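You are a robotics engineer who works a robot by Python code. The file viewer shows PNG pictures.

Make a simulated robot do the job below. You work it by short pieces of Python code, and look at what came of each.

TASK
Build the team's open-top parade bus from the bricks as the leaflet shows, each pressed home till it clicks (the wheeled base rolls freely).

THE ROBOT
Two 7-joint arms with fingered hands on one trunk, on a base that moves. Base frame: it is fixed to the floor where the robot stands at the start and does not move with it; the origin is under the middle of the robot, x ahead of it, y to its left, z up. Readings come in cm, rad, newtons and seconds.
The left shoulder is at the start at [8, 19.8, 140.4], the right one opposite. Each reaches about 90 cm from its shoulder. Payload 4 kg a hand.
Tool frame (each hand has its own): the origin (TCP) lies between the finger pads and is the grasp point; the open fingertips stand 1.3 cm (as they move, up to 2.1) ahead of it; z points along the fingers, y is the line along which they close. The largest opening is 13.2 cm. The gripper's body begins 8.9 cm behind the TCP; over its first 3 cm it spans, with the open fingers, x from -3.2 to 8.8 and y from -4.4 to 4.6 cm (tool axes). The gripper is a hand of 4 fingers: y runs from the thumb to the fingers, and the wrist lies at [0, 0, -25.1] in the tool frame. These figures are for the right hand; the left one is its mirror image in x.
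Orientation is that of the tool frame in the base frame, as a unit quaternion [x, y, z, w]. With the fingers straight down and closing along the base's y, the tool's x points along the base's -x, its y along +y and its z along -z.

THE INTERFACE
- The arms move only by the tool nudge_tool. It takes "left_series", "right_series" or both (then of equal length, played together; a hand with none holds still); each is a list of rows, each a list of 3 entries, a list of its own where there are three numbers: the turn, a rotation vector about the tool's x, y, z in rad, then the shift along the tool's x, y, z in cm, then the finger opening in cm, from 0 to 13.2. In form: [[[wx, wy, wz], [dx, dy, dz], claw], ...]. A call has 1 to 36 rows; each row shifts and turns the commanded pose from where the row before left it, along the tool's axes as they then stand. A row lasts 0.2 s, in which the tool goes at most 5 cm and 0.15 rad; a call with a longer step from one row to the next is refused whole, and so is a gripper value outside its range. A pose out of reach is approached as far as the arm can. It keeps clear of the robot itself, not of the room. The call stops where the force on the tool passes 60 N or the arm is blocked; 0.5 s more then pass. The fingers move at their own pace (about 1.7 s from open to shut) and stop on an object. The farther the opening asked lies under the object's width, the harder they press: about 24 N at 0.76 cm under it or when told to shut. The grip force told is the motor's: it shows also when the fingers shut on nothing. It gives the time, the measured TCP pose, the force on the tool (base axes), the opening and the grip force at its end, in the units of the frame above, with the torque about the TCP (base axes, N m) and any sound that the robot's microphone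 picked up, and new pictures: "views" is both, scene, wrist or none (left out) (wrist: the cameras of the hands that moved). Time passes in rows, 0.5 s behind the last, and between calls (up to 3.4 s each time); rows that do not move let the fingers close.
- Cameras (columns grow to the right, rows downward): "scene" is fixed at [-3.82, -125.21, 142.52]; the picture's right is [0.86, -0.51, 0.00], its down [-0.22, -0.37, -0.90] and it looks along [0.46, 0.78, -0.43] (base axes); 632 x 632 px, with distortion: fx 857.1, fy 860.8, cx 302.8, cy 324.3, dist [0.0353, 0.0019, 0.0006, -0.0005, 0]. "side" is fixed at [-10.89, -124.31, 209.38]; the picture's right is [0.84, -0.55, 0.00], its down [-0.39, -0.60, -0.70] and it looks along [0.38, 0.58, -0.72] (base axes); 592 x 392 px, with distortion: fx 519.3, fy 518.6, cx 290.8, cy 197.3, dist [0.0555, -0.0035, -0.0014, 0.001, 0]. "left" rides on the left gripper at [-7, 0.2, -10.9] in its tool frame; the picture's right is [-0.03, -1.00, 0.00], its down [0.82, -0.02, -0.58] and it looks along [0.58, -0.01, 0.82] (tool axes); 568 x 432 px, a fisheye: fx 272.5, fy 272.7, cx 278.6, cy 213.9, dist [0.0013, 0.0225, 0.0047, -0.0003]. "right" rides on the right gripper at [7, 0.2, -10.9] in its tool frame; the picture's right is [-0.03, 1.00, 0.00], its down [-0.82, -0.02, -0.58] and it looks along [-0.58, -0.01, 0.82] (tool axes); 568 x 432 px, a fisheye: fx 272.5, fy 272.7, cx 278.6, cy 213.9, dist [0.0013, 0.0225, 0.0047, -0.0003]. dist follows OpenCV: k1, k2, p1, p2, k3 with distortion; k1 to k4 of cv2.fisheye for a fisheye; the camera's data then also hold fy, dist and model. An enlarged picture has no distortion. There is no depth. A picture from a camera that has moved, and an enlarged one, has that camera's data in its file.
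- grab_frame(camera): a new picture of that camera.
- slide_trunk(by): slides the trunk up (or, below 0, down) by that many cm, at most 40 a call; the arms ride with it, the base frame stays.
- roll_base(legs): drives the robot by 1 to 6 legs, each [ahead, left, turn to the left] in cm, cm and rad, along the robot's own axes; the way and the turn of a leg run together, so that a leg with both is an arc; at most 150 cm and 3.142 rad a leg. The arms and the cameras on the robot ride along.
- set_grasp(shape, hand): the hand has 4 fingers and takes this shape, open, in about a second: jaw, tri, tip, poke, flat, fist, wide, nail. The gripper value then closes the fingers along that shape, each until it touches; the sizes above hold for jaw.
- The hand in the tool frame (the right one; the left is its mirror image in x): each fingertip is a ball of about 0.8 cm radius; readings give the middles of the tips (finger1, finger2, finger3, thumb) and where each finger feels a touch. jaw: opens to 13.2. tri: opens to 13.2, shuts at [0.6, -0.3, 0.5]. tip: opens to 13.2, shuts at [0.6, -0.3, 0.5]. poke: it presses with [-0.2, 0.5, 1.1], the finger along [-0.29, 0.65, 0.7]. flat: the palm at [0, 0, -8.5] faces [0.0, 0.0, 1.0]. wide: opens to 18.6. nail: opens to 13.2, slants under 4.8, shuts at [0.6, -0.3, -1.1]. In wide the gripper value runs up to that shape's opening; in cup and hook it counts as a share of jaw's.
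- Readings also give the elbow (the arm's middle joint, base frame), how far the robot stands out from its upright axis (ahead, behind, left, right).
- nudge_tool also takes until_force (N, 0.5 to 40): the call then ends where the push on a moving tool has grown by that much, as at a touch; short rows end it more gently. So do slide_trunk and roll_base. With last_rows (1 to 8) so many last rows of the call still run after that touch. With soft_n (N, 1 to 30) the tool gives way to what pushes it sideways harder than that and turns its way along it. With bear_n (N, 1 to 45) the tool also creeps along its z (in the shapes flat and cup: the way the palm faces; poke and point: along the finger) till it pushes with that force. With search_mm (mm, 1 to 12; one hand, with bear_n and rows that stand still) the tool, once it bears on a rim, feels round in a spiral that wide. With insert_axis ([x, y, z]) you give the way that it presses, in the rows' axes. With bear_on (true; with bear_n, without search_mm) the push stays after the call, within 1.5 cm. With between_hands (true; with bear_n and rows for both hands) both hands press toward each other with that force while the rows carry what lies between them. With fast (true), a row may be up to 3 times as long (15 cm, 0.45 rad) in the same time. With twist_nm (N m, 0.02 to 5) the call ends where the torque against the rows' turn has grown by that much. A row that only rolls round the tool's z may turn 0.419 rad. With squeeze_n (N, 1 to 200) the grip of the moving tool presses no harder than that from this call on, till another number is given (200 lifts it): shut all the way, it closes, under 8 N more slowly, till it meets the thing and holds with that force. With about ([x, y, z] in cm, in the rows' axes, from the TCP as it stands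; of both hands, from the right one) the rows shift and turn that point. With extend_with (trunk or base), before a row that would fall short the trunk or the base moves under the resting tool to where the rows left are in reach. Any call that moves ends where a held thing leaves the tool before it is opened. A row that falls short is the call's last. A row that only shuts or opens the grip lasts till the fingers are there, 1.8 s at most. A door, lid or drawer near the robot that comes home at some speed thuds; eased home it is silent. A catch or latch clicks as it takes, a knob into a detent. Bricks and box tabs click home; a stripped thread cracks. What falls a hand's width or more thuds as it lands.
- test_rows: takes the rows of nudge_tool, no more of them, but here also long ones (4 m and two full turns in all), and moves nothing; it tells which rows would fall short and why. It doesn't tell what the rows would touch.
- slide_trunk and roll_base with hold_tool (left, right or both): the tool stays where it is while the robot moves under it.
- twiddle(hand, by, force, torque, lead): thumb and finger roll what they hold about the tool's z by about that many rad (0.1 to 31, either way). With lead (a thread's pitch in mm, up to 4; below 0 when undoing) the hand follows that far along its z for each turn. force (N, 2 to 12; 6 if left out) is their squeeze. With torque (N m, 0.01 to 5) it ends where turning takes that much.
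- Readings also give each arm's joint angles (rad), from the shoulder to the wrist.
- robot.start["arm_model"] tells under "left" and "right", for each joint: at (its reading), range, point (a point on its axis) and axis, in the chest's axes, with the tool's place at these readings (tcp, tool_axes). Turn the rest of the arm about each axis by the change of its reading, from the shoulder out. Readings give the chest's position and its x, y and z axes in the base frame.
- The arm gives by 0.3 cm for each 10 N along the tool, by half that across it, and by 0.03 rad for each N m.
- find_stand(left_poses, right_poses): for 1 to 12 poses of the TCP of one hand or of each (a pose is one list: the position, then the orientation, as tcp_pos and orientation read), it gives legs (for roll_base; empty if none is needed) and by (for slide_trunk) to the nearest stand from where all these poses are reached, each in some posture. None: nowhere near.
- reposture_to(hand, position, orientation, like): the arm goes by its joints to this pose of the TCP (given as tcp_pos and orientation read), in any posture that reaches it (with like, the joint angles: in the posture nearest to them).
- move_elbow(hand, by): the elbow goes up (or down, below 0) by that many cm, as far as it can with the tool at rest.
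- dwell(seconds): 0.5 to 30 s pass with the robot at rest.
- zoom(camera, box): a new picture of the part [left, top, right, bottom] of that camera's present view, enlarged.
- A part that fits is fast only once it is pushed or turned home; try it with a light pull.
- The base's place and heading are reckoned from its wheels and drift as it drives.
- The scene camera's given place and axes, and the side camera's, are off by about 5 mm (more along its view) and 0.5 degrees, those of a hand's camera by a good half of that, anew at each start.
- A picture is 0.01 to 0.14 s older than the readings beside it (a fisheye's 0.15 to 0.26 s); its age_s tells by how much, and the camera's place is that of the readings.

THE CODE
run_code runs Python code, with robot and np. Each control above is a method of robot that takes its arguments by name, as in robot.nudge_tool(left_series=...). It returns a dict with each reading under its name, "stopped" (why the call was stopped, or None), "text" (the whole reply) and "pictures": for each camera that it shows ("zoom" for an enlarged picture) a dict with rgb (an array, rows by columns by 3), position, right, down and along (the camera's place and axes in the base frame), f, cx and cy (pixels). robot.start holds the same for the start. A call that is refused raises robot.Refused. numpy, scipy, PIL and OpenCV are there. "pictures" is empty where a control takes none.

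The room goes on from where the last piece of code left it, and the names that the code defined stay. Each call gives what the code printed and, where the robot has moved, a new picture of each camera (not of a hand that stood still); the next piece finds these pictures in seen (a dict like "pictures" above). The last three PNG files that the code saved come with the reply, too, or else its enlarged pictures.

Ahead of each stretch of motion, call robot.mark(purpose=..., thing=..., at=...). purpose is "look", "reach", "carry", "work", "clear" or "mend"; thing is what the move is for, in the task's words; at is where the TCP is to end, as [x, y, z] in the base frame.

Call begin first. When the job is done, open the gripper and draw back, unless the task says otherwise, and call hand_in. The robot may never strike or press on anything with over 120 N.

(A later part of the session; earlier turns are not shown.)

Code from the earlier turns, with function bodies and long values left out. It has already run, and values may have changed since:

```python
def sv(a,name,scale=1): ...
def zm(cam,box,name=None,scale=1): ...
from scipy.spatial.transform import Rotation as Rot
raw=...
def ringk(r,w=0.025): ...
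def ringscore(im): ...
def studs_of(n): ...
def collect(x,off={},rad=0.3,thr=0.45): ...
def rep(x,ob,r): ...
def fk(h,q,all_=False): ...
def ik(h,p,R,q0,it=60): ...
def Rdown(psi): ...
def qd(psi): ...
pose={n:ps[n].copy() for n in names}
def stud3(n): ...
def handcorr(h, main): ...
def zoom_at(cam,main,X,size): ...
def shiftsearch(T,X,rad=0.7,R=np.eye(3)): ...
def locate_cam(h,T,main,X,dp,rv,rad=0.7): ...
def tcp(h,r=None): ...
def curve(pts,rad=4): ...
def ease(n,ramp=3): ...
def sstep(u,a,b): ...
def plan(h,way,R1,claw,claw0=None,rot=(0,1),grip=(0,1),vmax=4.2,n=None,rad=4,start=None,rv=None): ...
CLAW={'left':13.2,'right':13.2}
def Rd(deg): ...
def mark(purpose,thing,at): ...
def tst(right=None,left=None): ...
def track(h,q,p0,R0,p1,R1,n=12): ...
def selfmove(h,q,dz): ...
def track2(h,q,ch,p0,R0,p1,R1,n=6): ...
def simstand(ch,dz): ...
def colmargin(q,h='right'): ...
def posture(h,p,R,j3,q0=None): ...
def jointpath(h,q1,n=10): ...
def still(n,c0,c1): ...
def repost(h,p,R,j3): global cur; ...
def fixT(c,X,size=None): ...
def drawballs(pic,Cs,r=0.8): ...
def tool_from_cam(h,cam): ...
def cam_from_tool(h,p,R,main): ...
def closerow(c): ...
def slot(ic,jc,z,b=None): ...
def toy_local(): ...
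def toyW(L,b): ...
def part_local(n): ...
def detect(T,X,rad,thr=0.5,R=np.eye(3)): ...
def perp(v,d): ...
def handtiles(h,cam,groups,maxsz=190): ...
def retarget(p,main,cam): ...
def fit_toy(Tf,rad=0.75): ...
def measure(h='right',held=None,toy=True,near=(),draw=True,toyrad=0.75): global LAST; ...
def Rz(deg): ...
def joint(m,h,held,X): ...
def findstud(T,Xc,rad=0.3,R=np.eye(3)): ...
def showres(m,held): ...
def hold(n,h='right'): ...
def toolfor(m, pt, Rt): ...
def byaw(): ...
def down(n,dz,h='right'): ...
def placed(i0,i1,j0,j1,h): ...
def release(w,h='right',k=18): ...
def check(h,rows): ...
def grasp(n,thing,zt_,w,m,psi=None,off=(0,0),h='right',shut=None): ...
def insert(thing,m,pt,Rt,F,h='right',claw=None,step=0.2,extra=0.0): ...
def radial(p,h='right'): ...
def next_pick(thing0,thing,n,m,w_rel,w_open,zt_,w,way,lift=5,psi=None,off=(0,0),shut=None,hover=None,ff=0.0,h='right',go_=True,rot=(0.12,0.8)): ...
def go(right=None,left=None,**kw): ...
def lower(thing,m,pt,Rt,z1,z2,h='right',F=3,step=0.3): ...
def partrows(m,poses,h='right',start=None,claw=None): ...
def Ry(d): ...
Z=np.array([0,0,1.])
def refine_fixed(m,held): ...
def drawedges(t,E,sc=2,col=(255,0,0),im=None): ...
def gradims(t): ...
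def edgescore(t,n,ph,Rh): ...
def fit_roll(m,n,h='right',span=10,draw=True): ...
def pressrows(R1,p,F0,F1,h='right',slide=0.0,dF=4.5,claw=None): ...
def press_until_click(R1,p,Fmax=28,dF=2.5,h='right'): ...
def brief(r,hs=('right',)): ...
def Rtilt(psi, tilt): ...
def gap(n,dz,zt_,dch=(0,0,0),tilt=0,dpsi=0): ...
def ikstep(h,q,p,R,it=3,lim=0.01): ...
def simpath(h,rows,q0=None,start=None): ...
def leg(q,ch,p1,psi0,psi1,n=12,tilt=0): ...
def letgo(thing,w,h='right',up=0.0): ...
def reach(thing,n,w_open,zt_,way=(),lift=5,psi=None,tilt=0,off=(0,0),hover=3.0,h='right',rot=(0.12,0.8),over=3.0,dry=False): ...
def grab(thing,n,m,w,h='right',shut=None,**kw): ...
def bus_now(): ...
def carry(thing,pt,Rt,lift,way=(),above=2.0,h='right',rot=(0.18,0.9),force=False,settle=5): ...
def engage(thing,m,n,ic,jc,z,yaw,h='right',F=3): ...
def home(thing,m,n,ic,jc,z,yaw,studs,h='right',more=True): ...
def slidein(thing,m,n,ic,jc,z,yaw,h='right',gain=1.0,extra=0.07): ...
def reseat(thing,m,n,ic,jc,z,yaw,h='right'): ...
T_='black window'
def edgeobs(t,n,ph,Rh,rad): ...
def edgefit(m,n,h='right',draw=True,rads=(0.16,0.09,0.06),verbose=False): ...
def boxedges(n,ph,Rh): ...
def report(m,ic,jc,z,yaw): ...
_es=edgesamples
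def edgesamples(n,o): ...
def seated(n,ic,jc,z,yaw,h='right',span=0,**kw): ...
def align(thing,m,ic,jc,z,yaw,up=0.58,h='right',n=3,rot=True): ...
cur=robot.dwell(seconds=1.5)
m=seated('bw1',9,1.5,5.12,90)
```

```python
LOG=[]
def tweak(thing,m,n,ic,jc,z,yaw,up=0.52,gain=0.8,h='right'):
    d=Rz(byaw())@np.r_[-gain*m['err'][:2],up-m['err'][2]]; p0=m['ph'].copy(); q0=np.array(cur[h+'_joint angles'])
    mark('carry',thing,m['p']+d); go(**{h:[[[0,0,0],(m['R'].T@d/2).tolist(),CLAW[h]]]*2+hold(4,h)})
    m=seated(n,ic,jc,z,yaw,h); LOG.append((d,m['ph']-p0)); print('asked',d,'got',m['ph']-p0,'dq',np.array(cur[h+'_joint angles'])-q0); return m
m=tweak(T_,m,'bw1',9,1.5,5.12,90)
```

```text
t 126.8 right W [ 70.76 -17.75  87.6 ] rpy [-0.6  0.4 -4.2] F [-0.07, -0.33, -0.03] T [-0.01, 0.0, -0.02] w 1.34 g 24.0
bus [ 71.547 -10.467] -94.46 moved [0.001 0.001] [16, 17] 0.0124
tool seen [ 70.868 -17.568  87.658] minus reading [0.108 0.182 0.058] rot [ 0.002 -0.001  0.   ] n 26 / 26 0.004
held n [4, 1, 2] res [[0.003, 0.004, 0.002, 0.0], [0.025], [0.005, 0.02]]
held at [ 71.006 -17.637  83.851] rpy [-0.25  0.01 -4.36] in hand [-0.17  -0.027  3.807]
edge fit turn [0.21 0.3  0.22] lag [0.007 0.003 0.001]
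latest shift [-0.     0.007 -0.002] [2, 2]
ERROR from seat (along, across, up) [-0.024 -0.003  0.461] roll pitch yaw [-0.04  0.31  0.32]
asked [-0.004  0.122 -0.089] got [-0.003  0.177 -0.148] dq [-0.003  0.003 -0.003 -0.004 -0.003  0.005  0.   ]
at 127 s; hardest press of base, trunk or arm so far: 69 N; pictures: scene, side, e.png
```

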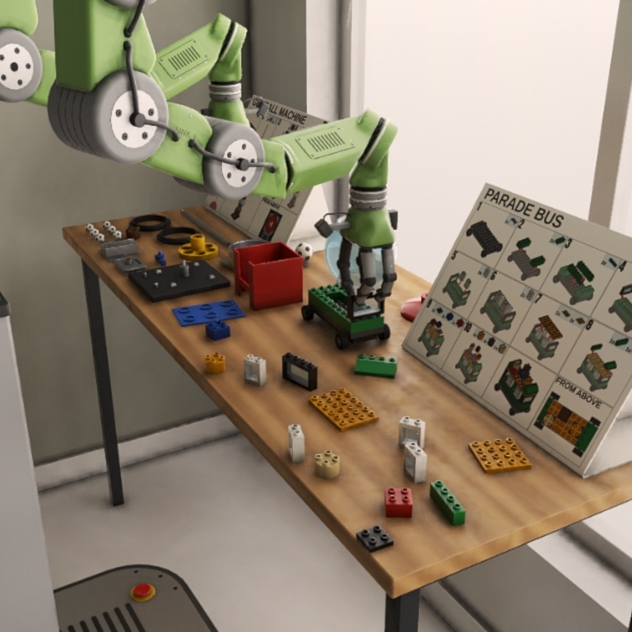

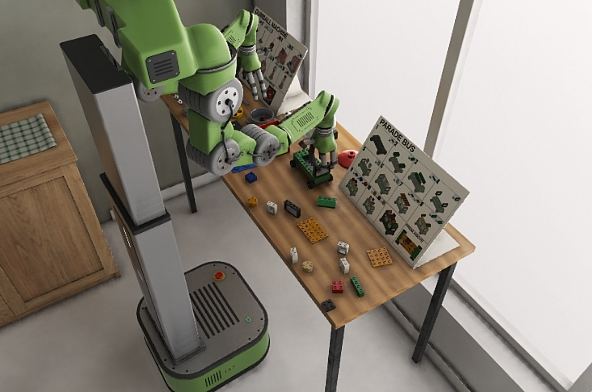

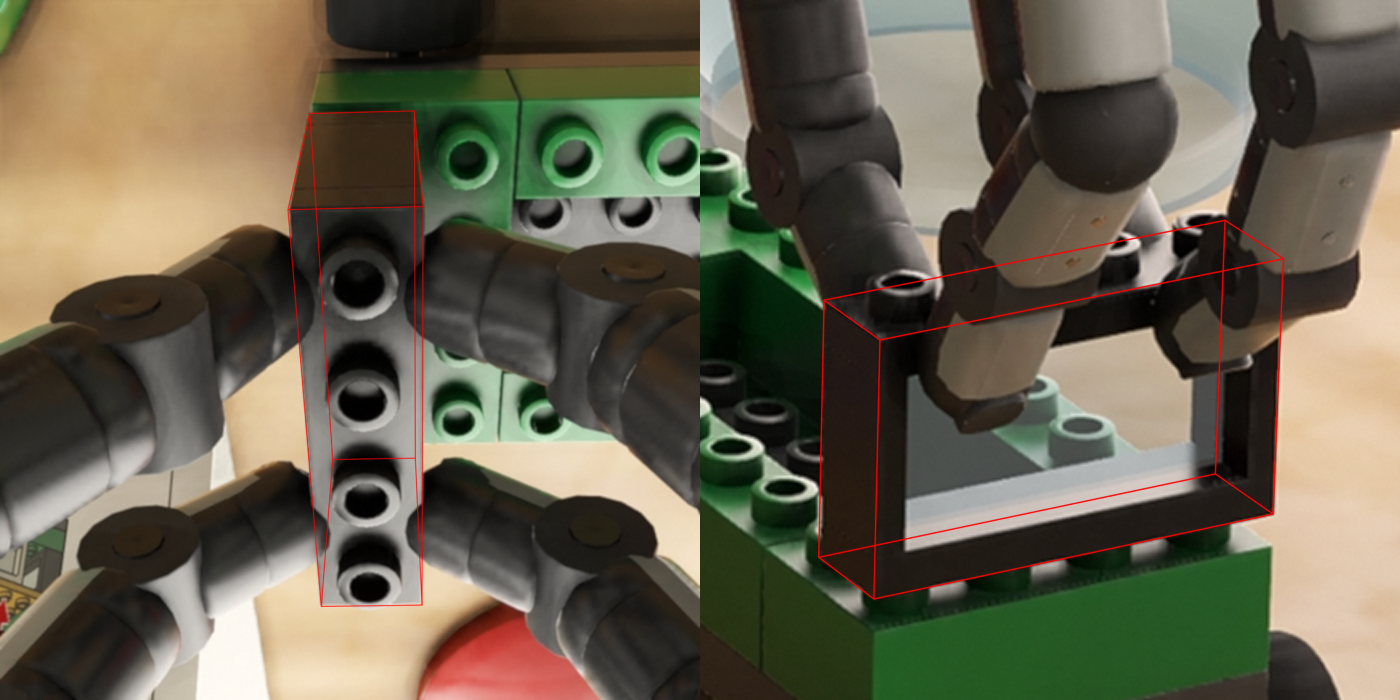

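```python
def caught(m): 
    m['caught']=bool(np.hypot(*m['err'][:2])<0.075 and m['err'][2]<0.37 and np.abs(m['rpy']).max()<2.5); print('CAUGHT' if m['caught'] else 'NOT CAUGHT'); return m
def engage(thing,m,n,ic,jc,z,yaw,h='right',F=3,gain=0.5):
    e=m['err']; lat=Rz(byaw())@np.r_[-gain*e[:2]*(np.abs(e[:2])>0.035),0]; dz=e[2]-0.36
    rows=[[[0,0,0],(m['R'].T@lat).tolist(),CLAW[h]]] if np.any(lat) else []
    rows+=[[[0,0,0],(m['R'].T@(-dz*Z)).tolist(),CLAW[h]]]+pressrows(m['R'],m['p'],0,F,h)+hold(3,h)
    mark('work',thing,m['p']-e[2]*Z); go(**{h:rows}); return caught(seated(n,ic,jc,z,yaw,h))
m=engage(T_,m,'bw1',9,1.5,5.12,90)
```

```text
t 127.9 right W [ 70.88 -17.53  87.51] rpy [-0.6  0.3 -4.2] F [-0.42, -0.13, 3.38] T [-0.01, 0.03, 0.03] w 1.34 g 23.8
bus [ 71.535 -10.443] -94.57 moved [-0.012  0.024] [16, 17] 0.0122
tool seen [ 70.844 -17.523  87.501] minus reading [-0.036  0.007 -0.009] rot [ 0.002 -0.001  0.   ] n 27 / 27 0.0035
held n [4, 2, 2] res [[0.004, 0.005, 0.003, 0.002], [0.021, 0.017], [0.006, 0.017]]
held at [ 70.99 -17.58  83.71] rpy [-0.07 -0.09 -4.5 ] in hand [-0.169 -0.013  3.79 ]
edge fit turn [-0.16  0.31  0.08] lag [0.005 0.001 0.001]
latest shift [ 0.002  0.001 -0.001] [2, 3]
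ERROR from seat (along, across, up) [-0.027  0.002  0.327] roll pitch yaw [-0.23  0.22  0.15]
CAUGHT
at 128 s; hardest press of base, trunk or arm so far: 69 N; pictures: scene, side, e.png
```

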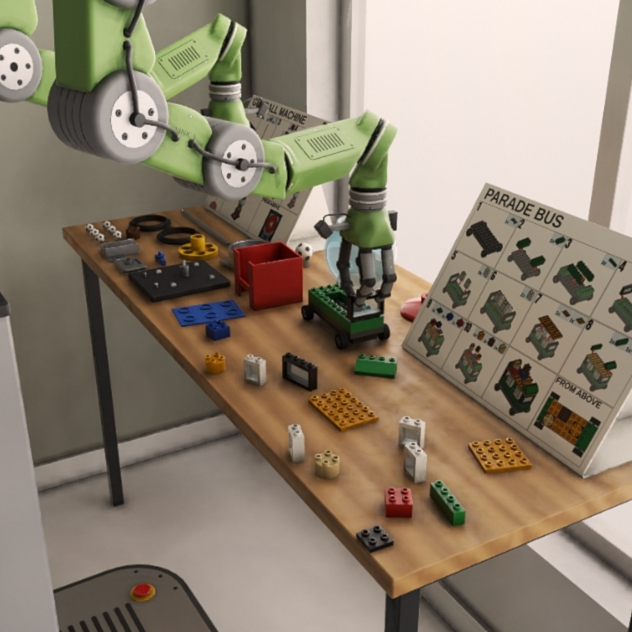

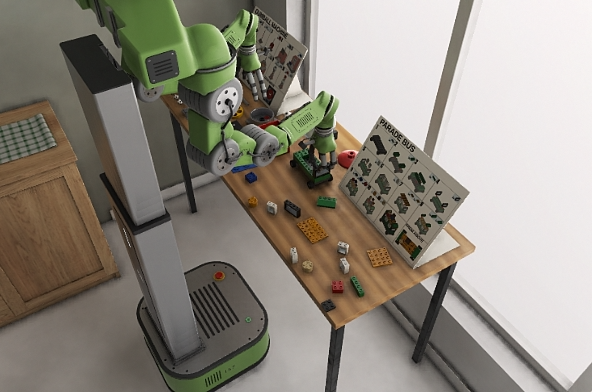

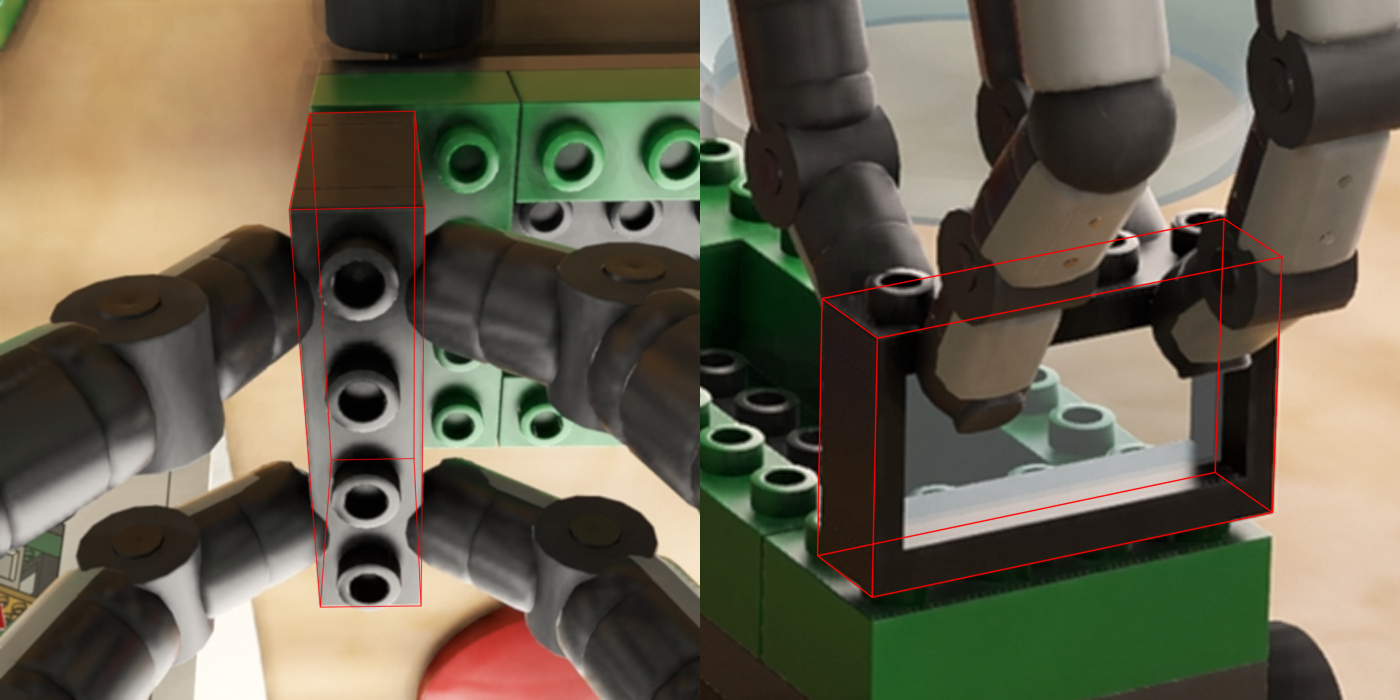

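```python
def home(thing,m,n,ic,jc,z,yaw,studs,h='right',over=1.0,more=5,dF=1.5):
    F0=max(cur[h+'_mean force'][2],0); F1=2.25*studs; sl_=max(m['err'][2],0)
    lat=m['R'].T@(np.r_[cur[h+'_mean force'][:2],0]*0.03)
    rows=pressrows(m['R'],m['p'],F0,F1,h,slide=sl_,dF=3.5)+(pressrows(m['R'],m['p'],F1,F1+over,h) if over else [])+hold(3,h); rows[0]=[rows[0][0],(np.array(rows[0][1])+lat).tolist(),rows[0][2]]
    mark('work',thing,m['p']-sl_*Z); go(**{h:rows}); ck='click' in cur['text']
    if not ck and more and not cur['stopped']: ck=press_until_click(m['R'],m['p'],F1+more,dF=dF,h=h)
    m=seated(n,ic,jc,z,yaw,h); m['click']=ck; print('CLICK' if ck else 'NO CLICK'); return m
m=home(T_,m,'bw1',9,1.5,5.12,90,4,over=0.5,more=0)
```

```text
t 129.6 right W [ 70.84 -17.68  87.13] rpy [-0.6  0.3 -4.2] F [0.11, 0.0, 8.52] T [0.02, -0.04, 0.01] w 1.38 g 23.9
  > heard: click
bus [ 71.534 -10.451] -94.51 moved [-0.001 -0.008] [19, 15] 0.0104
tool seen [ 70.829 -17.552  87.134] minus reading [-0.011  0.128  0.004] rot [ 0.004 -0.003  0.001] n 27 / 27 0.0059
held n [4, 1, 2] res [[0.002, 0.003, 0.002, 0.0], [0.013], [0.008, 0.017]]
held at [ 70.986 -17.619  83.396] rpy [-0.09 -0.31 -4.47] in hand [-0.171 -0.032  3.738]
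edge fit turn [0.21 0.32 0.06] lag [ 0.     0.005 -0.   ]
latest shift [-0.001  0.007  0.001] [2, 2]
ERROR from seat (along, across, up) [-0.027 -0.006  0.006] roll pitch yaw [0.13 0.01 0.09]
CLICK
at 130 s; hardest press of base, trunk or arm so far: 69 N; pictures: scene, right, side, e.png
```

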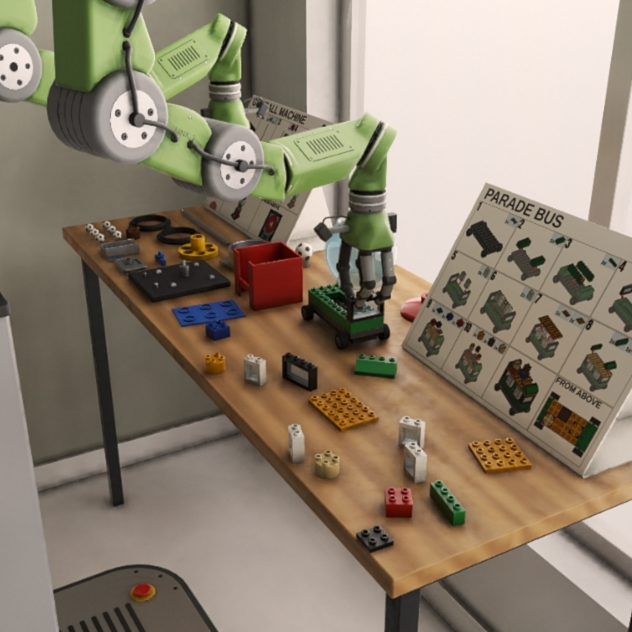

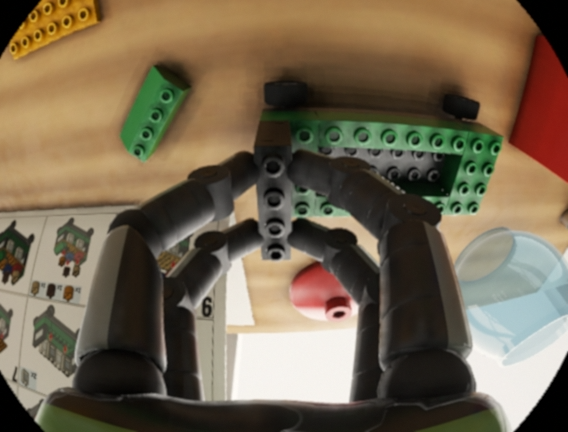

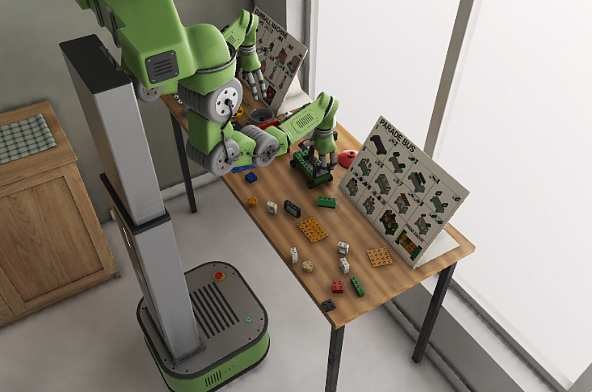

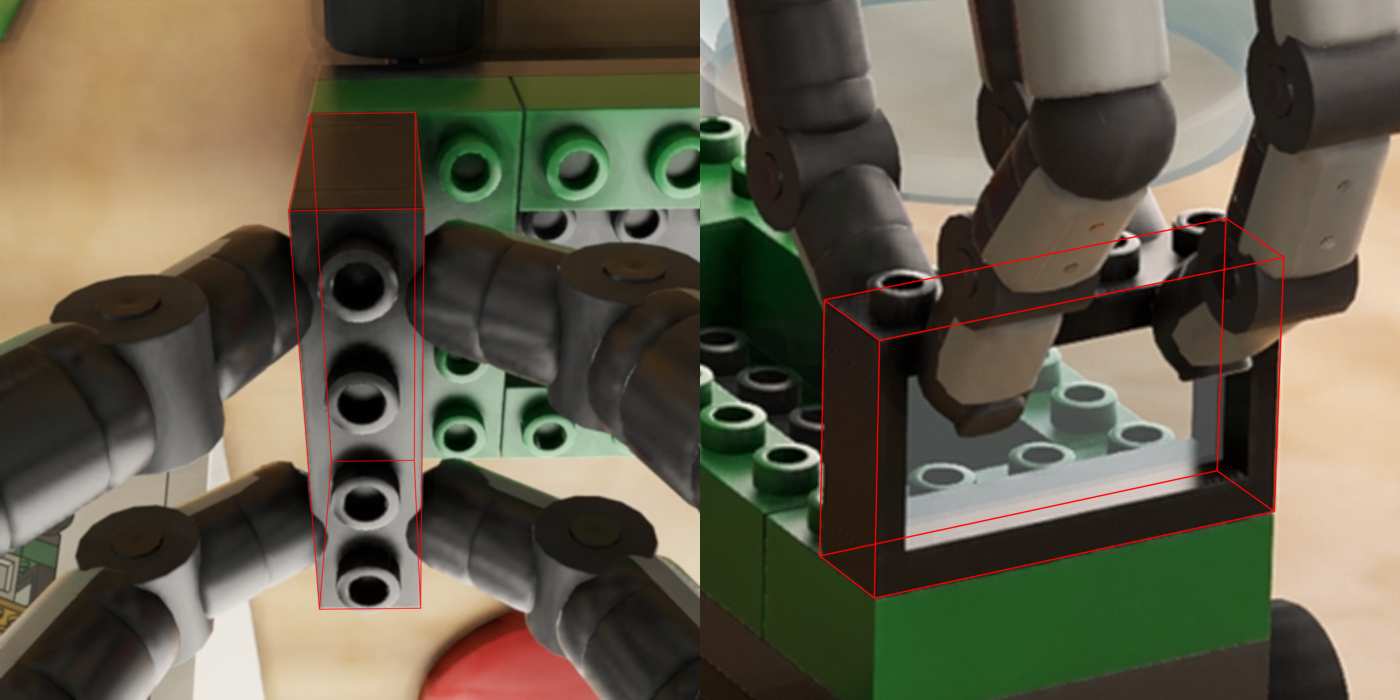

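```python
placed(9,9,0,3,3.84)
letgo(T_,2.7)
T_='second black window'
if reach(T_,'bw2',2.6,4.0,lift=3.5,hover=2.6,over=2.5,rot=(0.2,0.85)):
    m=measure('right',None,toy=False,near=['bw2','p46','wd','wa'],draw=False); bus_now()
    if grab(T_,'bw2',m,1.6):
        if carry(T_,slot(0,1.5,5.12+1.15),Rz(byaw()+90),12,above=1.5,rot=(0.25,0.9)):
            m=seated('bw2',0,1.5,5.12,90)
```

```text
t 131.3 right W [ 70.83 -17.62  87.18] rpy [-0.6  0.6 -4.2] F [0.0, -0.4, -0.2] T [0.01, 0.01, -0.01] w 2.84 g 0.0
20 rows; column gap 5.2 joint margin 0.22 2 every row is in reach
t 135.4 right W [ 54.86 -23.16  84.82] rpy [  0.1   0.1 -76.9] F [0.08, 0.27, -0.3] T [-0.01, -0.03, 0.03] w 2.8 g 0.0
[-0.215, -0.895, 1.309, 1.087, 0.569, -1.813, 0.548] gap 5.2
tool seen [ 54.945 -23.22   84.793] minus reading [ 0.085 -0.06  -0.027] rot [-0.001  0.001  0.002] n 28 / 28 0.003
bus [ 71.521 -10.483] -94.53 [18, 22] 0.012
t 137.7 right W [ 54.87 -23.26  82.26] rpy [ -0.1   0.1 -77.3] F [0.0, 0.08, 0.04] T [-0.02, 0.0, 0.0] w 1.38 g 24.0
[[1.76, 0.79, 0.41], [-1.79, 0.79, 0.39], [-1.76, -0.71, 0.41], [1.77, -0.79, 0.37]]
22 rows; column gap 5.2 joint margin 0.2 2 every row is in reach
t 142.2 right W [72.05 -3.09 88.68] rpy [ 0.2  0.  -4.2] F [0.14, 0.01, -0.24] T [0.0, 0.0, -0.02] w 1.38 g 24.2
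bus [ 71.524 -10.486] -94.56 moved [ 0.003 -0.003] [26, 29] 0.0132
tool seen [72.042 -3.192 88.687] minus reading [-0.008 -0.102  0.007] rot [ 0.003 -0.002  0.   ] n 28 / 28 0.0038
held n [4, 1, 2] res [[0.003, 0.002, 0.004, 0.001], [0.027], [0.013, 0.011]]
held at [72.026 -3.168 84.806] rpy [ 0.43 -0.61 -3.99] in hand [ 0.023 -0.006  3.882]
edge fit turn [1.11 0.1  0.07] lag [-0.001  0.006  0.052]
latest shift [0.005 0.01  0.021] [1, 2]
ERROR from seat (along, across, up) [-0.227 -0.075  1.415] roll pitch yaw [ 1.53 -0.51  0.64]
at 142 s; hardest press of base, trunk or arm so far: 69 N; pictures: scene, right, side, e.png
```

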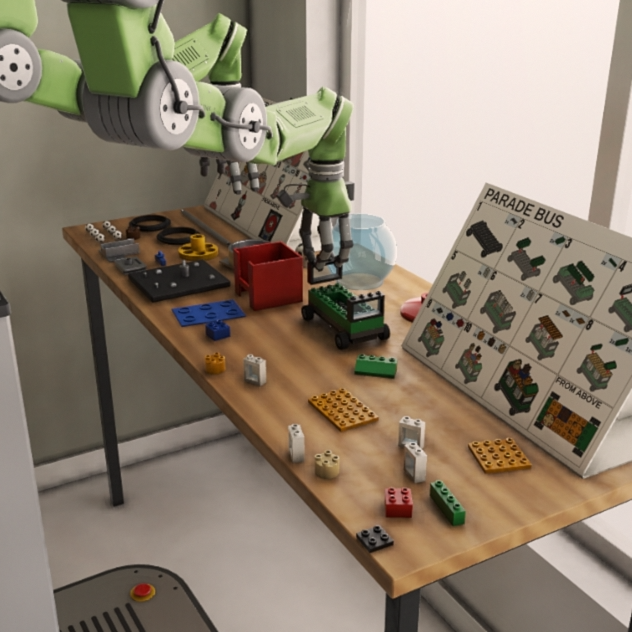

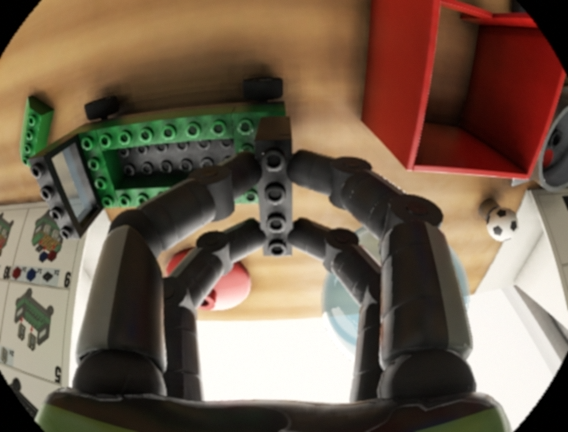

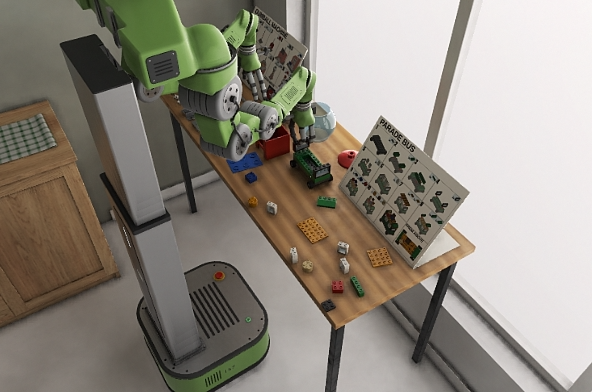

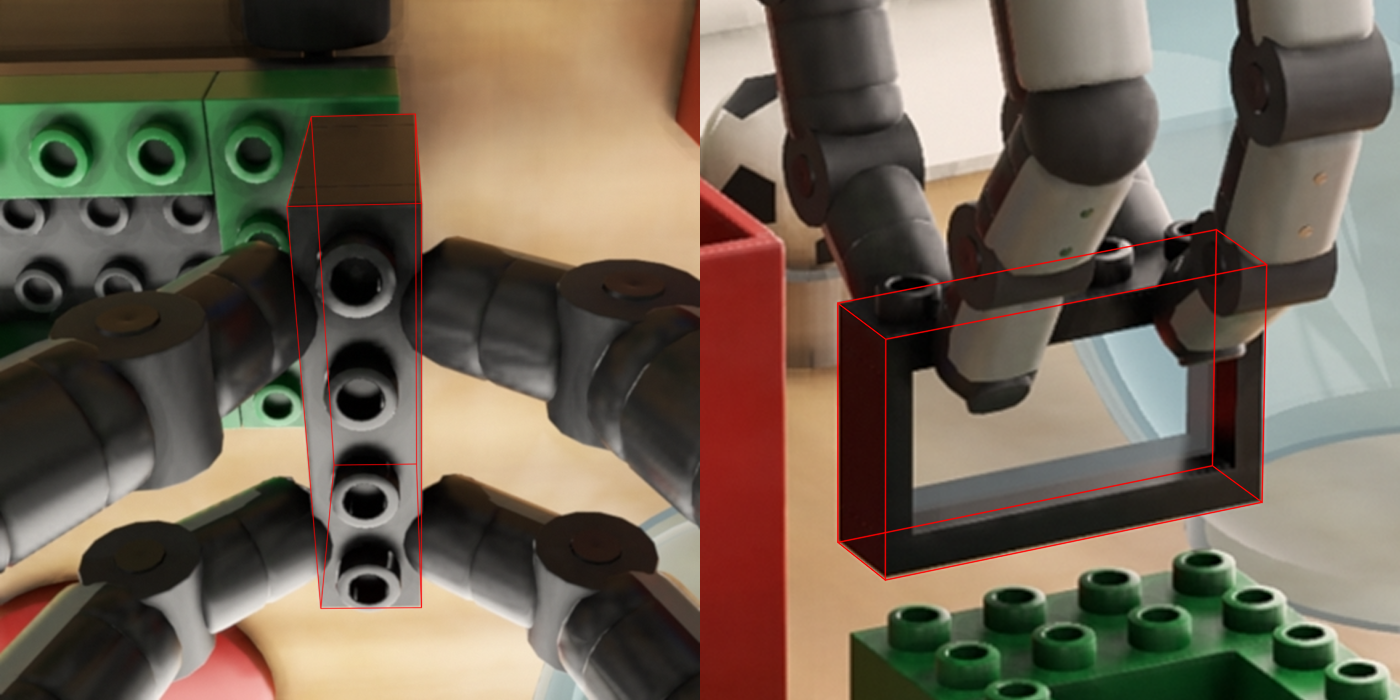

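```python
def dead(v,b): v=np.asarray(v,float); return np.sign(v)*np.maximum(np.abs(v)-b,np.abs(v)*0.35)
def align(thing,m,n,ic,jc,z,yaw,up=0.62,h='right'):
    Rt=Rz(byaw()+yaw); rv=Rot.from_matrix(m['Rh'].T@Rt).as_rotvec(degrees=True)
    rv=np.where(np.abs(rv)<np.array([0.7,0.7,0.4]),0,dead(rv,0.25)); Rt=m['Rh']@Rot.from_rotvec(rv,degrees=True).as_matrix()
    d=Rz(byaw())@np.r_[-dead(m['err'][:2],0.06),up-m['err'][2]]; p1,R1=toolfor(m,m['ph']+d,Rt); z0=m['p'][2]
    way=[np.r_[p1[:2],p1[2]+0.35*(z0-p1[2])],p1] if z0-p1[2]>0.3 else [p1]; p0=m['ph'].copy()
    mark('carry',thing,p1); go(**{h:plan(h,way,R1,CLAW[h],start=(m['p'],m['R']),n=3,rot=(0,0.7),rad=0.1)+hold(4,h)})
    m=seated(n,ic,jc,z,yaw,h); print('asked',d,rv,'got',m['ph']-p0); return m
def tweak(thing,m,n,ic,jc,z,yaw,up=0.53,h='right'):
    d=Rz(byaw())@np.r_[-dead(m['err'][:2],0.05)*(np.abs(m['err'][:2])>0.025),min(0,up-m['err'][2])]; p0=m['ph'].copy()
    mark('carry',thing,m['p']+d); go(**{h:[[[0,0,0],(m['R'].T@d/2).tolist(),CLAW[h]]]*2+hold(4,h)})
    m=seated(n,ic,jc,z,yaw,h); print('asked',d,'got',m['ph']-p0); return m
def seat(thing,m,n,ic,jc,z,yaw,studs,h='right',do_align=True,**kw):
    A=(n,ic,jc,z,yaw)
    if do_align: m=align(thing,m,*A,h=h)
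    for k in range(3):
        if np.abs(m['err'][:2]).max()<=0.055 or m['err'][2]<0.38: break
        m=tweak(thing,m,*A,h=h)
    if np.abs(m['err'][:2]).max()>0.08: print('NOT ALIGNED'); return m
    m=engage(thing,m,*A,h=h,F=min(3,studs*1.0))
    if m['caught']: m=home(thing,m,*A,studs,h=h,**kw)
    return m
m=seat(T_,m,'bw2',0,1.5,5.12,90,4,over=0.5,more=0)
```

```text
t 143.7 right W [72.15 -3.33 87.91] rpy [-1.1 -0.2 -4.7] F [-0.01, -0.04, -0.01] T [-0.01, 0.01, 0.0] w 1.38 g 23.7
bus [ 71.522 -10.487] -94.53 moved [-0.002 -0.001] [22, 25] 0.0137
tool seen [72.047 -3.264 87.901] minus reading [-0.103  0.066 -0.009] rot [ 0.002 -0.004  0.   ] n 27 / 27 0.0038
held n [4, 1, 2] res [[0.005, 0.001, 0.003, 0.002], [0.024], [0.022, 0.006]]
held at [72.064 -3.257 84.008] rpy [ 0.12 -1.   -4.43] in hand [0.01  0.076 3.892]
edge fit turn [-0.34  0.21  0.11] lag [ 0.024  0.002 -0.002]
latest shift [ 0.026 -0.002 -0.008] [1, 2]
ERROR from seat (along, across, up) [-0.027 -0.032  0.629] roll pitch yaw [-0.23 -0.79  0.21]
asked [ 0.013 -0.169 -0.795] [-1.285  0.    -0.401] got [ 0.021 -0.204 -0.786]
t 144.8 right W [71.91 -3.51 87.47] rpy [-1.1 -0.3 -4.7] F [1.2, 0.04, 3.82] T [-0.02, 0.0, 0.08] w 1.4 g 23.4
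bus [ 71.496 -10.512] -94.33 moved [-0.025 -0.025] [22, 25] 0.0127
tool seen [72.038 -3.332 87.584] minus reading [0.128 0.178 0.114] rot [ 0.003 -0.004  0.001] n 27 / 27 0.0046
held n [4, 1, 2] res [[0.005, 0.003, 0.002, 0.001], [0.025], [0.029, 0.013]]
held at [72.058 -3.34  83.722] rpy [-0.18 -0.98 -4.35] in hand [0.011 0.058 3.862]
edge fit turn [-0.09  0.29  0.12] lag [0.022 0.003 0.004]
latest shift [ 0.031 -0.003 -0.009] [1, 2]
ERROR from seat (along, across, up) [0.014 0.014 0.349] roll pitch yaw [-0.27 -0.7   0.1 ]
CAUGHT
t 146.5 right W [72.02 -3.42 87.19] rpy [-1.  -0.4 -4.7] F [1.36, 0.23, 8.11] T [0.04, 0.0, 0.04] w 1.48 g 23.9
bus [ 71.48  -10.481] -94.51 moved [-0.017  0.031] [22, 25] 0.0128
tool seen [72.061 -3.326 87.24 ] minus reading [0.041 0.094 0.05 ] rot [ 0.004 -0.003  0.001] n 27 / 27 0.0057
held n [4, 1, 2] res [[0.004, 0.002, 0.002, 0.001], [0.019], [0.025, 0.001]]
held at [72.067 -3.305 83.418] rpy [-0.17 -0.66 -4.5 ] in hand [0.03  0.074 3.822]
edge fit turn [-0.12  0.27  0.15] lag [0.011 0.003 0.003]
latest shift [ 0.018  0.001 -0.004] [1, 2]
ERROR from seat (along, across, up) [0.007 0.014 0.037] roll pitch yaw [-0.28 -0.38  0.16]
NO CLICK
at 147 s; hardest press of base, trunk or arm so far: 69 N; pictures: scene, right, side, e.png
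```

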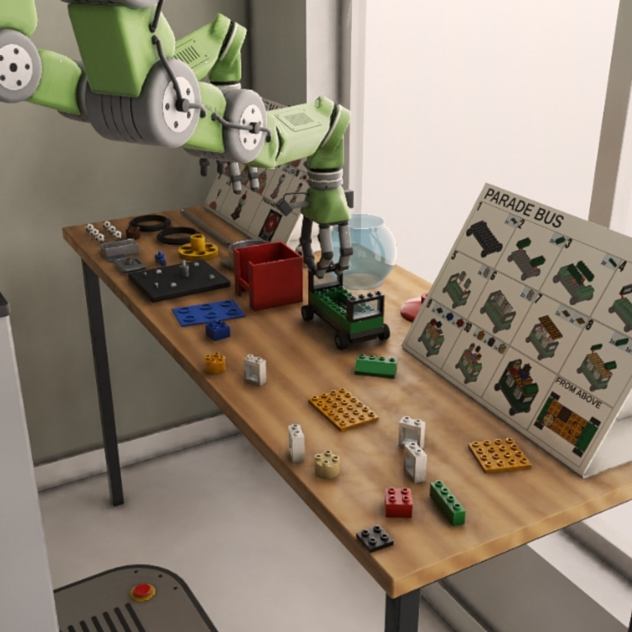

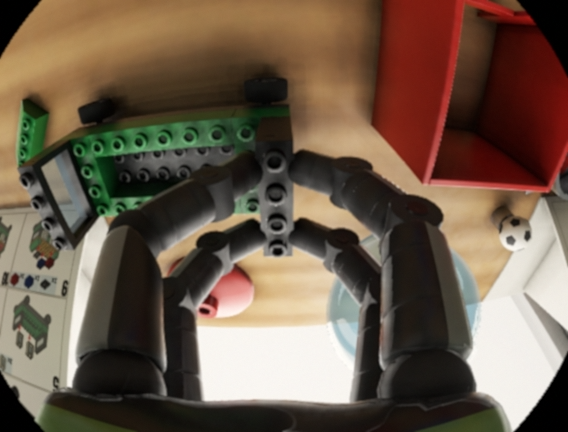

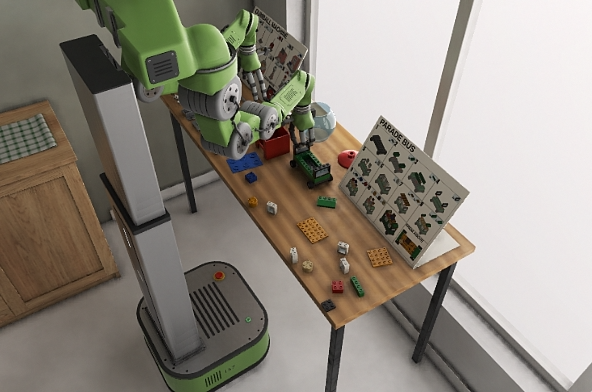

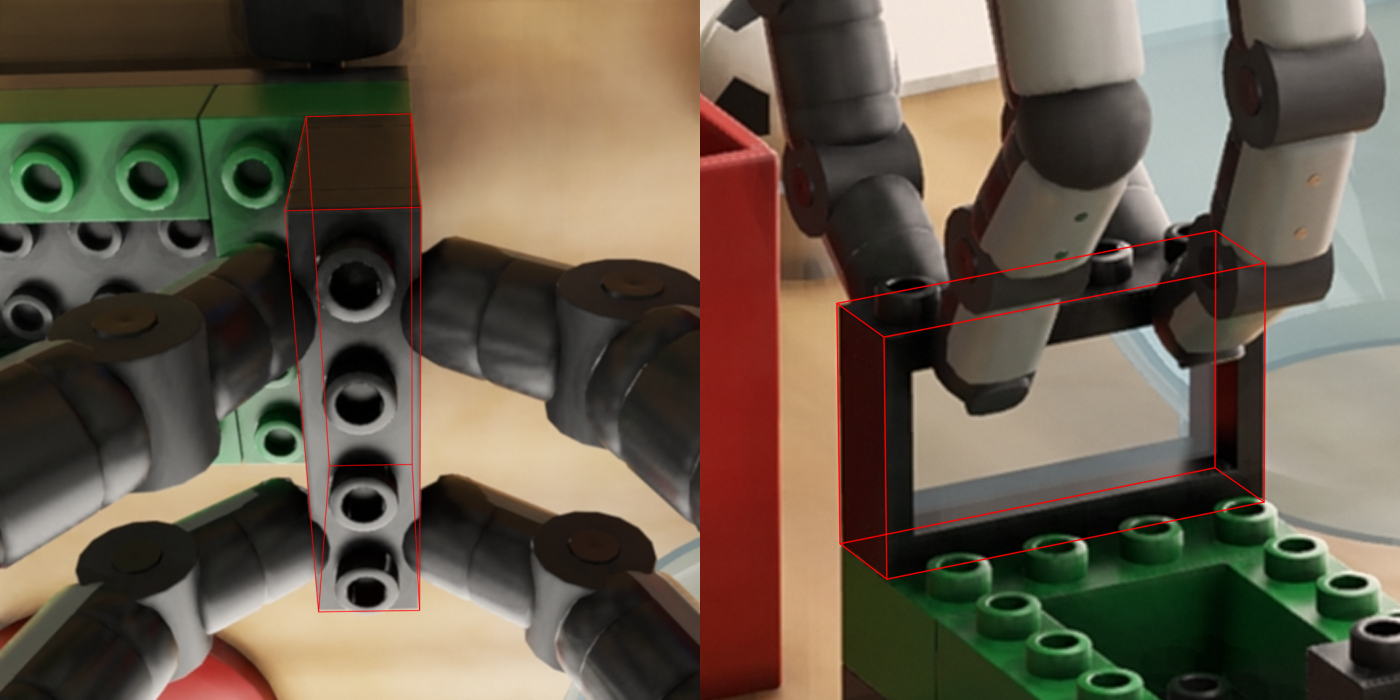

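```python
ck=press_until_click(m['R'],m['p'],11.5,dF=1.5); print(ck)
m=seated('bw2',0,1.5,5.12,90)
```

```text
t 147.2 right W [72.18 -3.26 87.2 ] rpy [-1.  -0.4 -4.7] F [0.52, -0.13, 8.99] T [0.02, 0.02, 0.03] w 1.48 g 24.3
t 147.9 right W [72.19 -3.28 87.17] rpy [-1.  -0.4 -4.7] F [0.24, -0.45, 11.02] T [0.04, 0.03, 0.03] w 1.51 g 24.3
  > heard: click
True
bus [ 71.463 -10.461] -94.65 moved [-0.017  0.02 ] [22, 25] 0.0123
tool seen [72.078 -3.281 87.192] minus reading [-0.112 -0.001  0.022] rot [ 0.004 -0.003  0.001] n 27 / 27 0.0039
held n [4, 1, 2] res [[0.005, 0.005, 0.001, 0.001], [0.02], [0.015, 0.006]]
held at [72.058 -3.254 83.4  ] rpy [-0.25 -0.41 -4.64] in hand [0.059 0.075 3.791]
edge fit turn [-0.58  0.24  0.09] lag [0.011 0.004 0.004]
latest shift [ 0.013  0.007 -0.003] [1, 2]
ERROR from seat (along, across, up) [0.004 0.004 0.015] roll pitch yaw [-0.84 -0.17  0.1 ]
at 148 s; hardest press of base, trunk or arm so far: 69 N; pictures: scene, side, e.png
```

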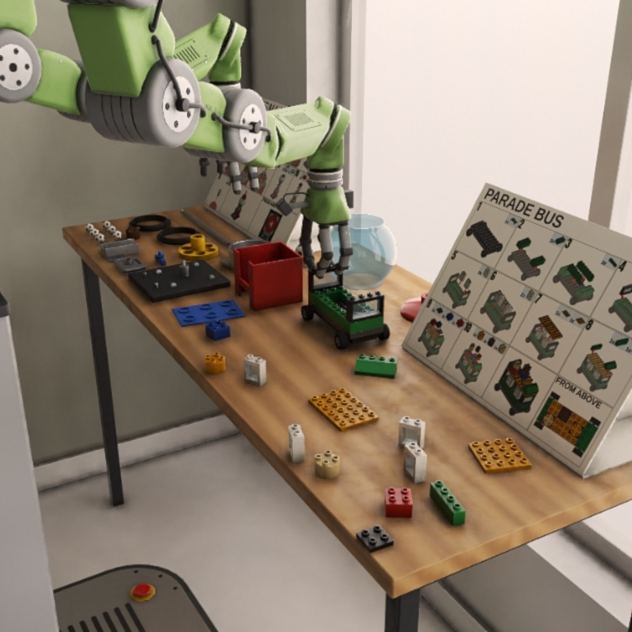

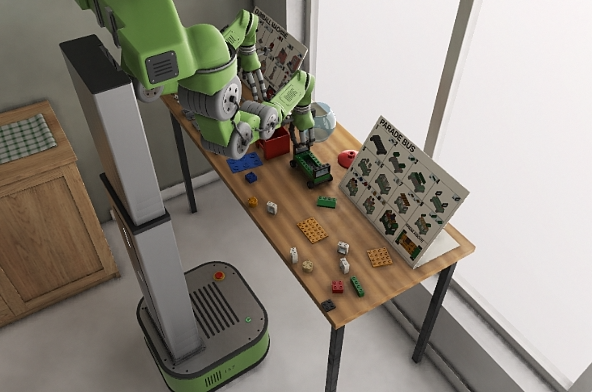

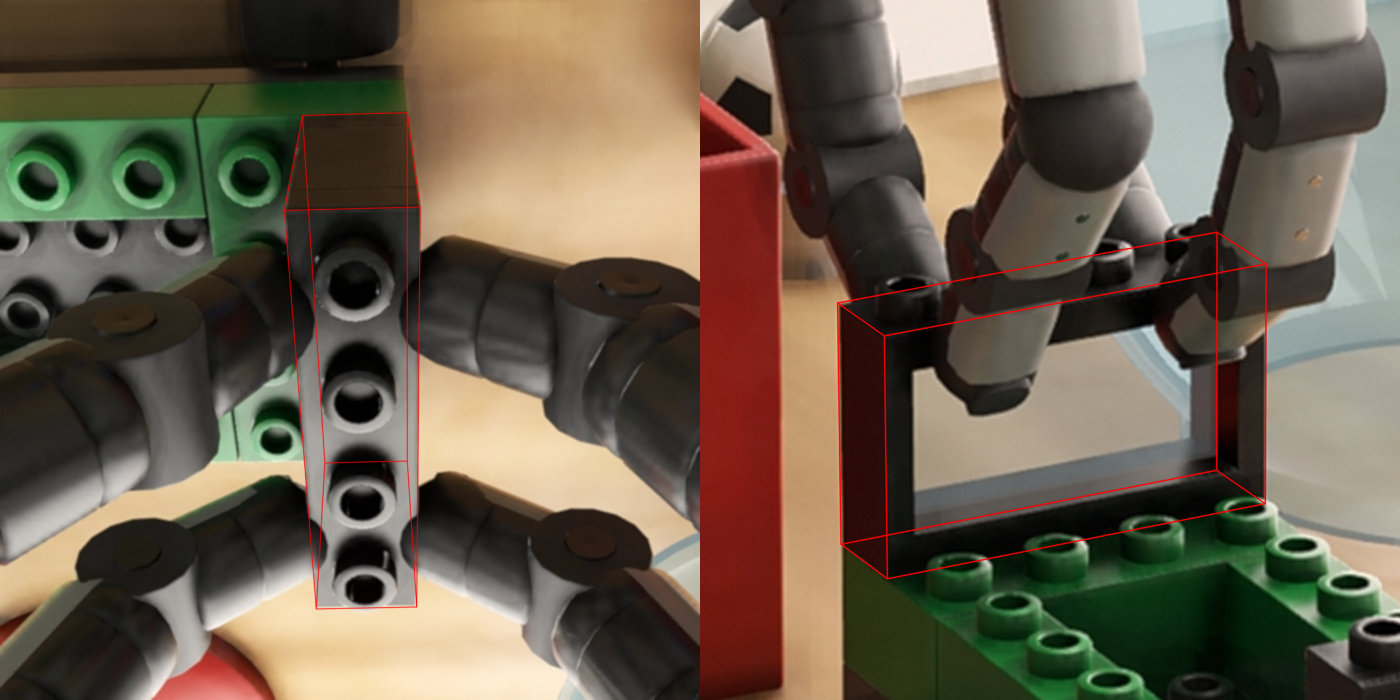

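```python
placed(0,0,0,3,3.84)
letgo(T_,2.7)
T_='white window'
if reach(T_,'wa',2.7,3.75,lift=4.5,way=[[66,-28,91]],hover=2.8,over=1.5,rot=(0.15,0.8)):
    m=measure('right',None,toy=False,near=['wa','wb','p44','g14','red'],draw=False); bus_now()
    c=slot(4.5,1.5,9); Tf=[fixT('scene',c),fixT('side',c)]; L=toy_local(); W=toyW(L,pose['base'])
    for t in Tf: print([(L[k].round(1).tolist(),(f[0]-W[k])[:2].round(2).tolist()) for k in np.where(L[:,2]>9)[0] for f in [findstud([t],W[k],0.3)] if f and f[1]>0.45])
    sv(Tf[0]['rgb'],'a.png',1.5)
```

```text
t 149.6 right W [72.25 -3.28 87.15] rpy [-1.1 -0.2 -4.7] F [0.2, 0.8, 0.4] T [-0.01, -0.03, -0.01] w 2.68 g 0.0
18 rows; column gap 1.7 joint margin 0.34 3 every row is in reach
t 153.9 right W [ 58.84 -46.56  84.69] rpy [ -0.2   0.  -57.5] F [-0.1, -0.01, 0.34] T [-0.02, 0.03, -0.07] w 2.69 g 0.1
[0.525, -0.524, 1.182, 0.881, 0.595, -1.866, -0.504] gap 3.2
tool seen [ 58.815 -46.654  84.651] minus reading [-0.025 -0.094 -0.039] rot [ 0.001 -0.005  0.   ] n 21 / 21 0.0027
bus [ 71.465 -10.409] -94.61 [22, 22] 0.016
[([-7.2, -2.4, 9.4], [0.03, 0.05]), ([-7.2, -0.8, 9.4], [0.03, 0.06]), ([-7.2, 0.8, 9.4], [0.04, 0.08]), ([-7.2, 2.4, 9.4], [0.04, 0.09]), ([7.2, -2.4, 9.4], [0.01, 0.01]), ([7.2, -0.8, 9.4], [-0.0, 0.04]), ([7.2, 0.8, 9.4], [0.0, 0.01]), ([7.2, 2.4, 9.4], [0.01, 0.02])]
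[([-7.2, -2.4, 9.4], [0.01, 0.05]), ([-7.2, -0.8, 9.4], [0.02, 0.06]), ([-7.2, 0.8, 9.4], [0.02, 0.07]), ([-7.2, 2.4, 9.4], [0.02, 0.08]), ([7.2, 0.8, 9.4], [-0.02, 0.01]), ([7.2, 2.4, 9.4], [-0.02, 0.02])]
at 154 s; hardest press of base, trunk or arm so far: 69 N; pictures: scene, right, side, a.png
```

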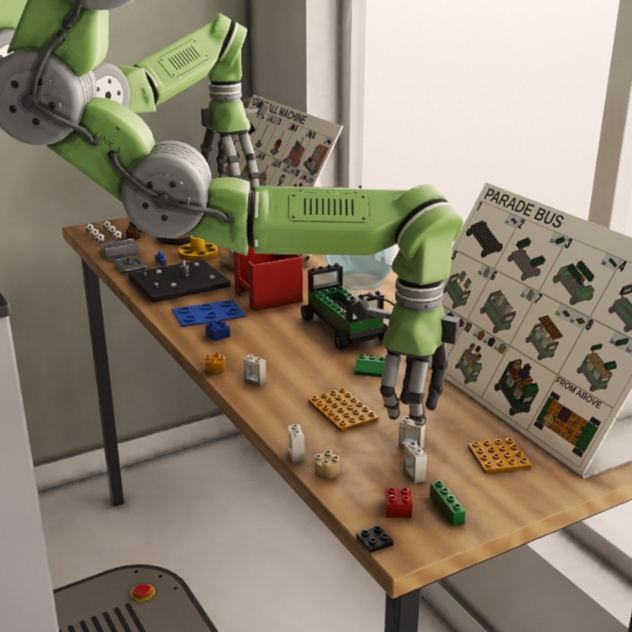

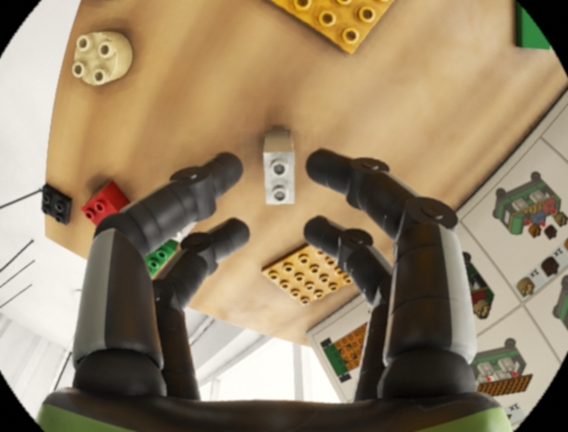

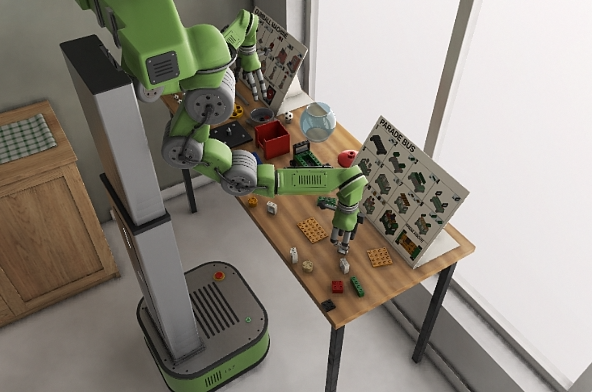

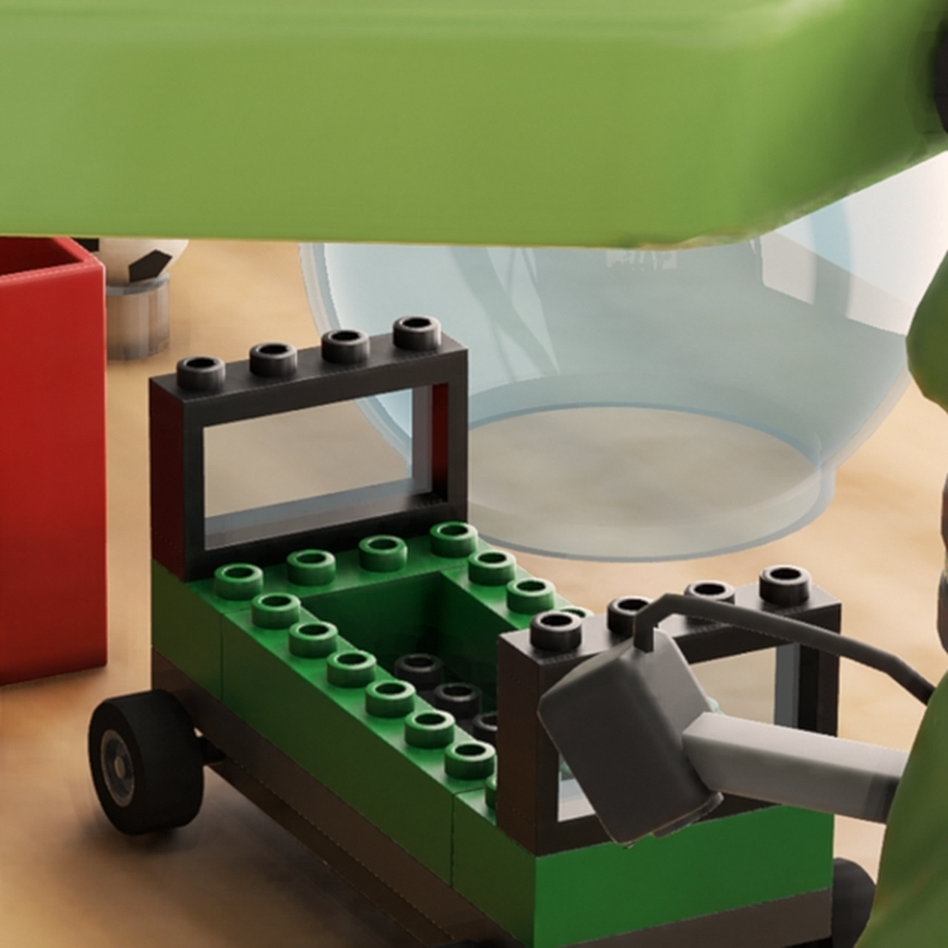

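```python
ok=grab(T_,'wa',m,1.6,shut=0.0,squeeze_n=14); print(ok,cur['right_fingertips'])
z=zm('right',[200,110,350,260],'a.png',1.5)
```

```text
t 156.4 right W [ 58.85 -46.44  82.08] rpy [  0.    0.2 -57.4] F [0.23, -0.02, 0.1] T [0.01, 0.0, 0.0] w 0.81 g 9.8
[[1.35, 0.85, 0.68], [-1.56, -0.01, 0.15], [-1.43, -0.58, 0.49], [1.65, -0.08, 0.2]]
False [[1.73, 1.12, 0.41], [-1.85, 0.54, 0.22], [-1.71, -0.87, 0.39], [1.95, -0.52, 0.21]]
at 156 s; hardest press of base, trunk or arm so far: 69 N; pictures: scene, right, side, a.png
```

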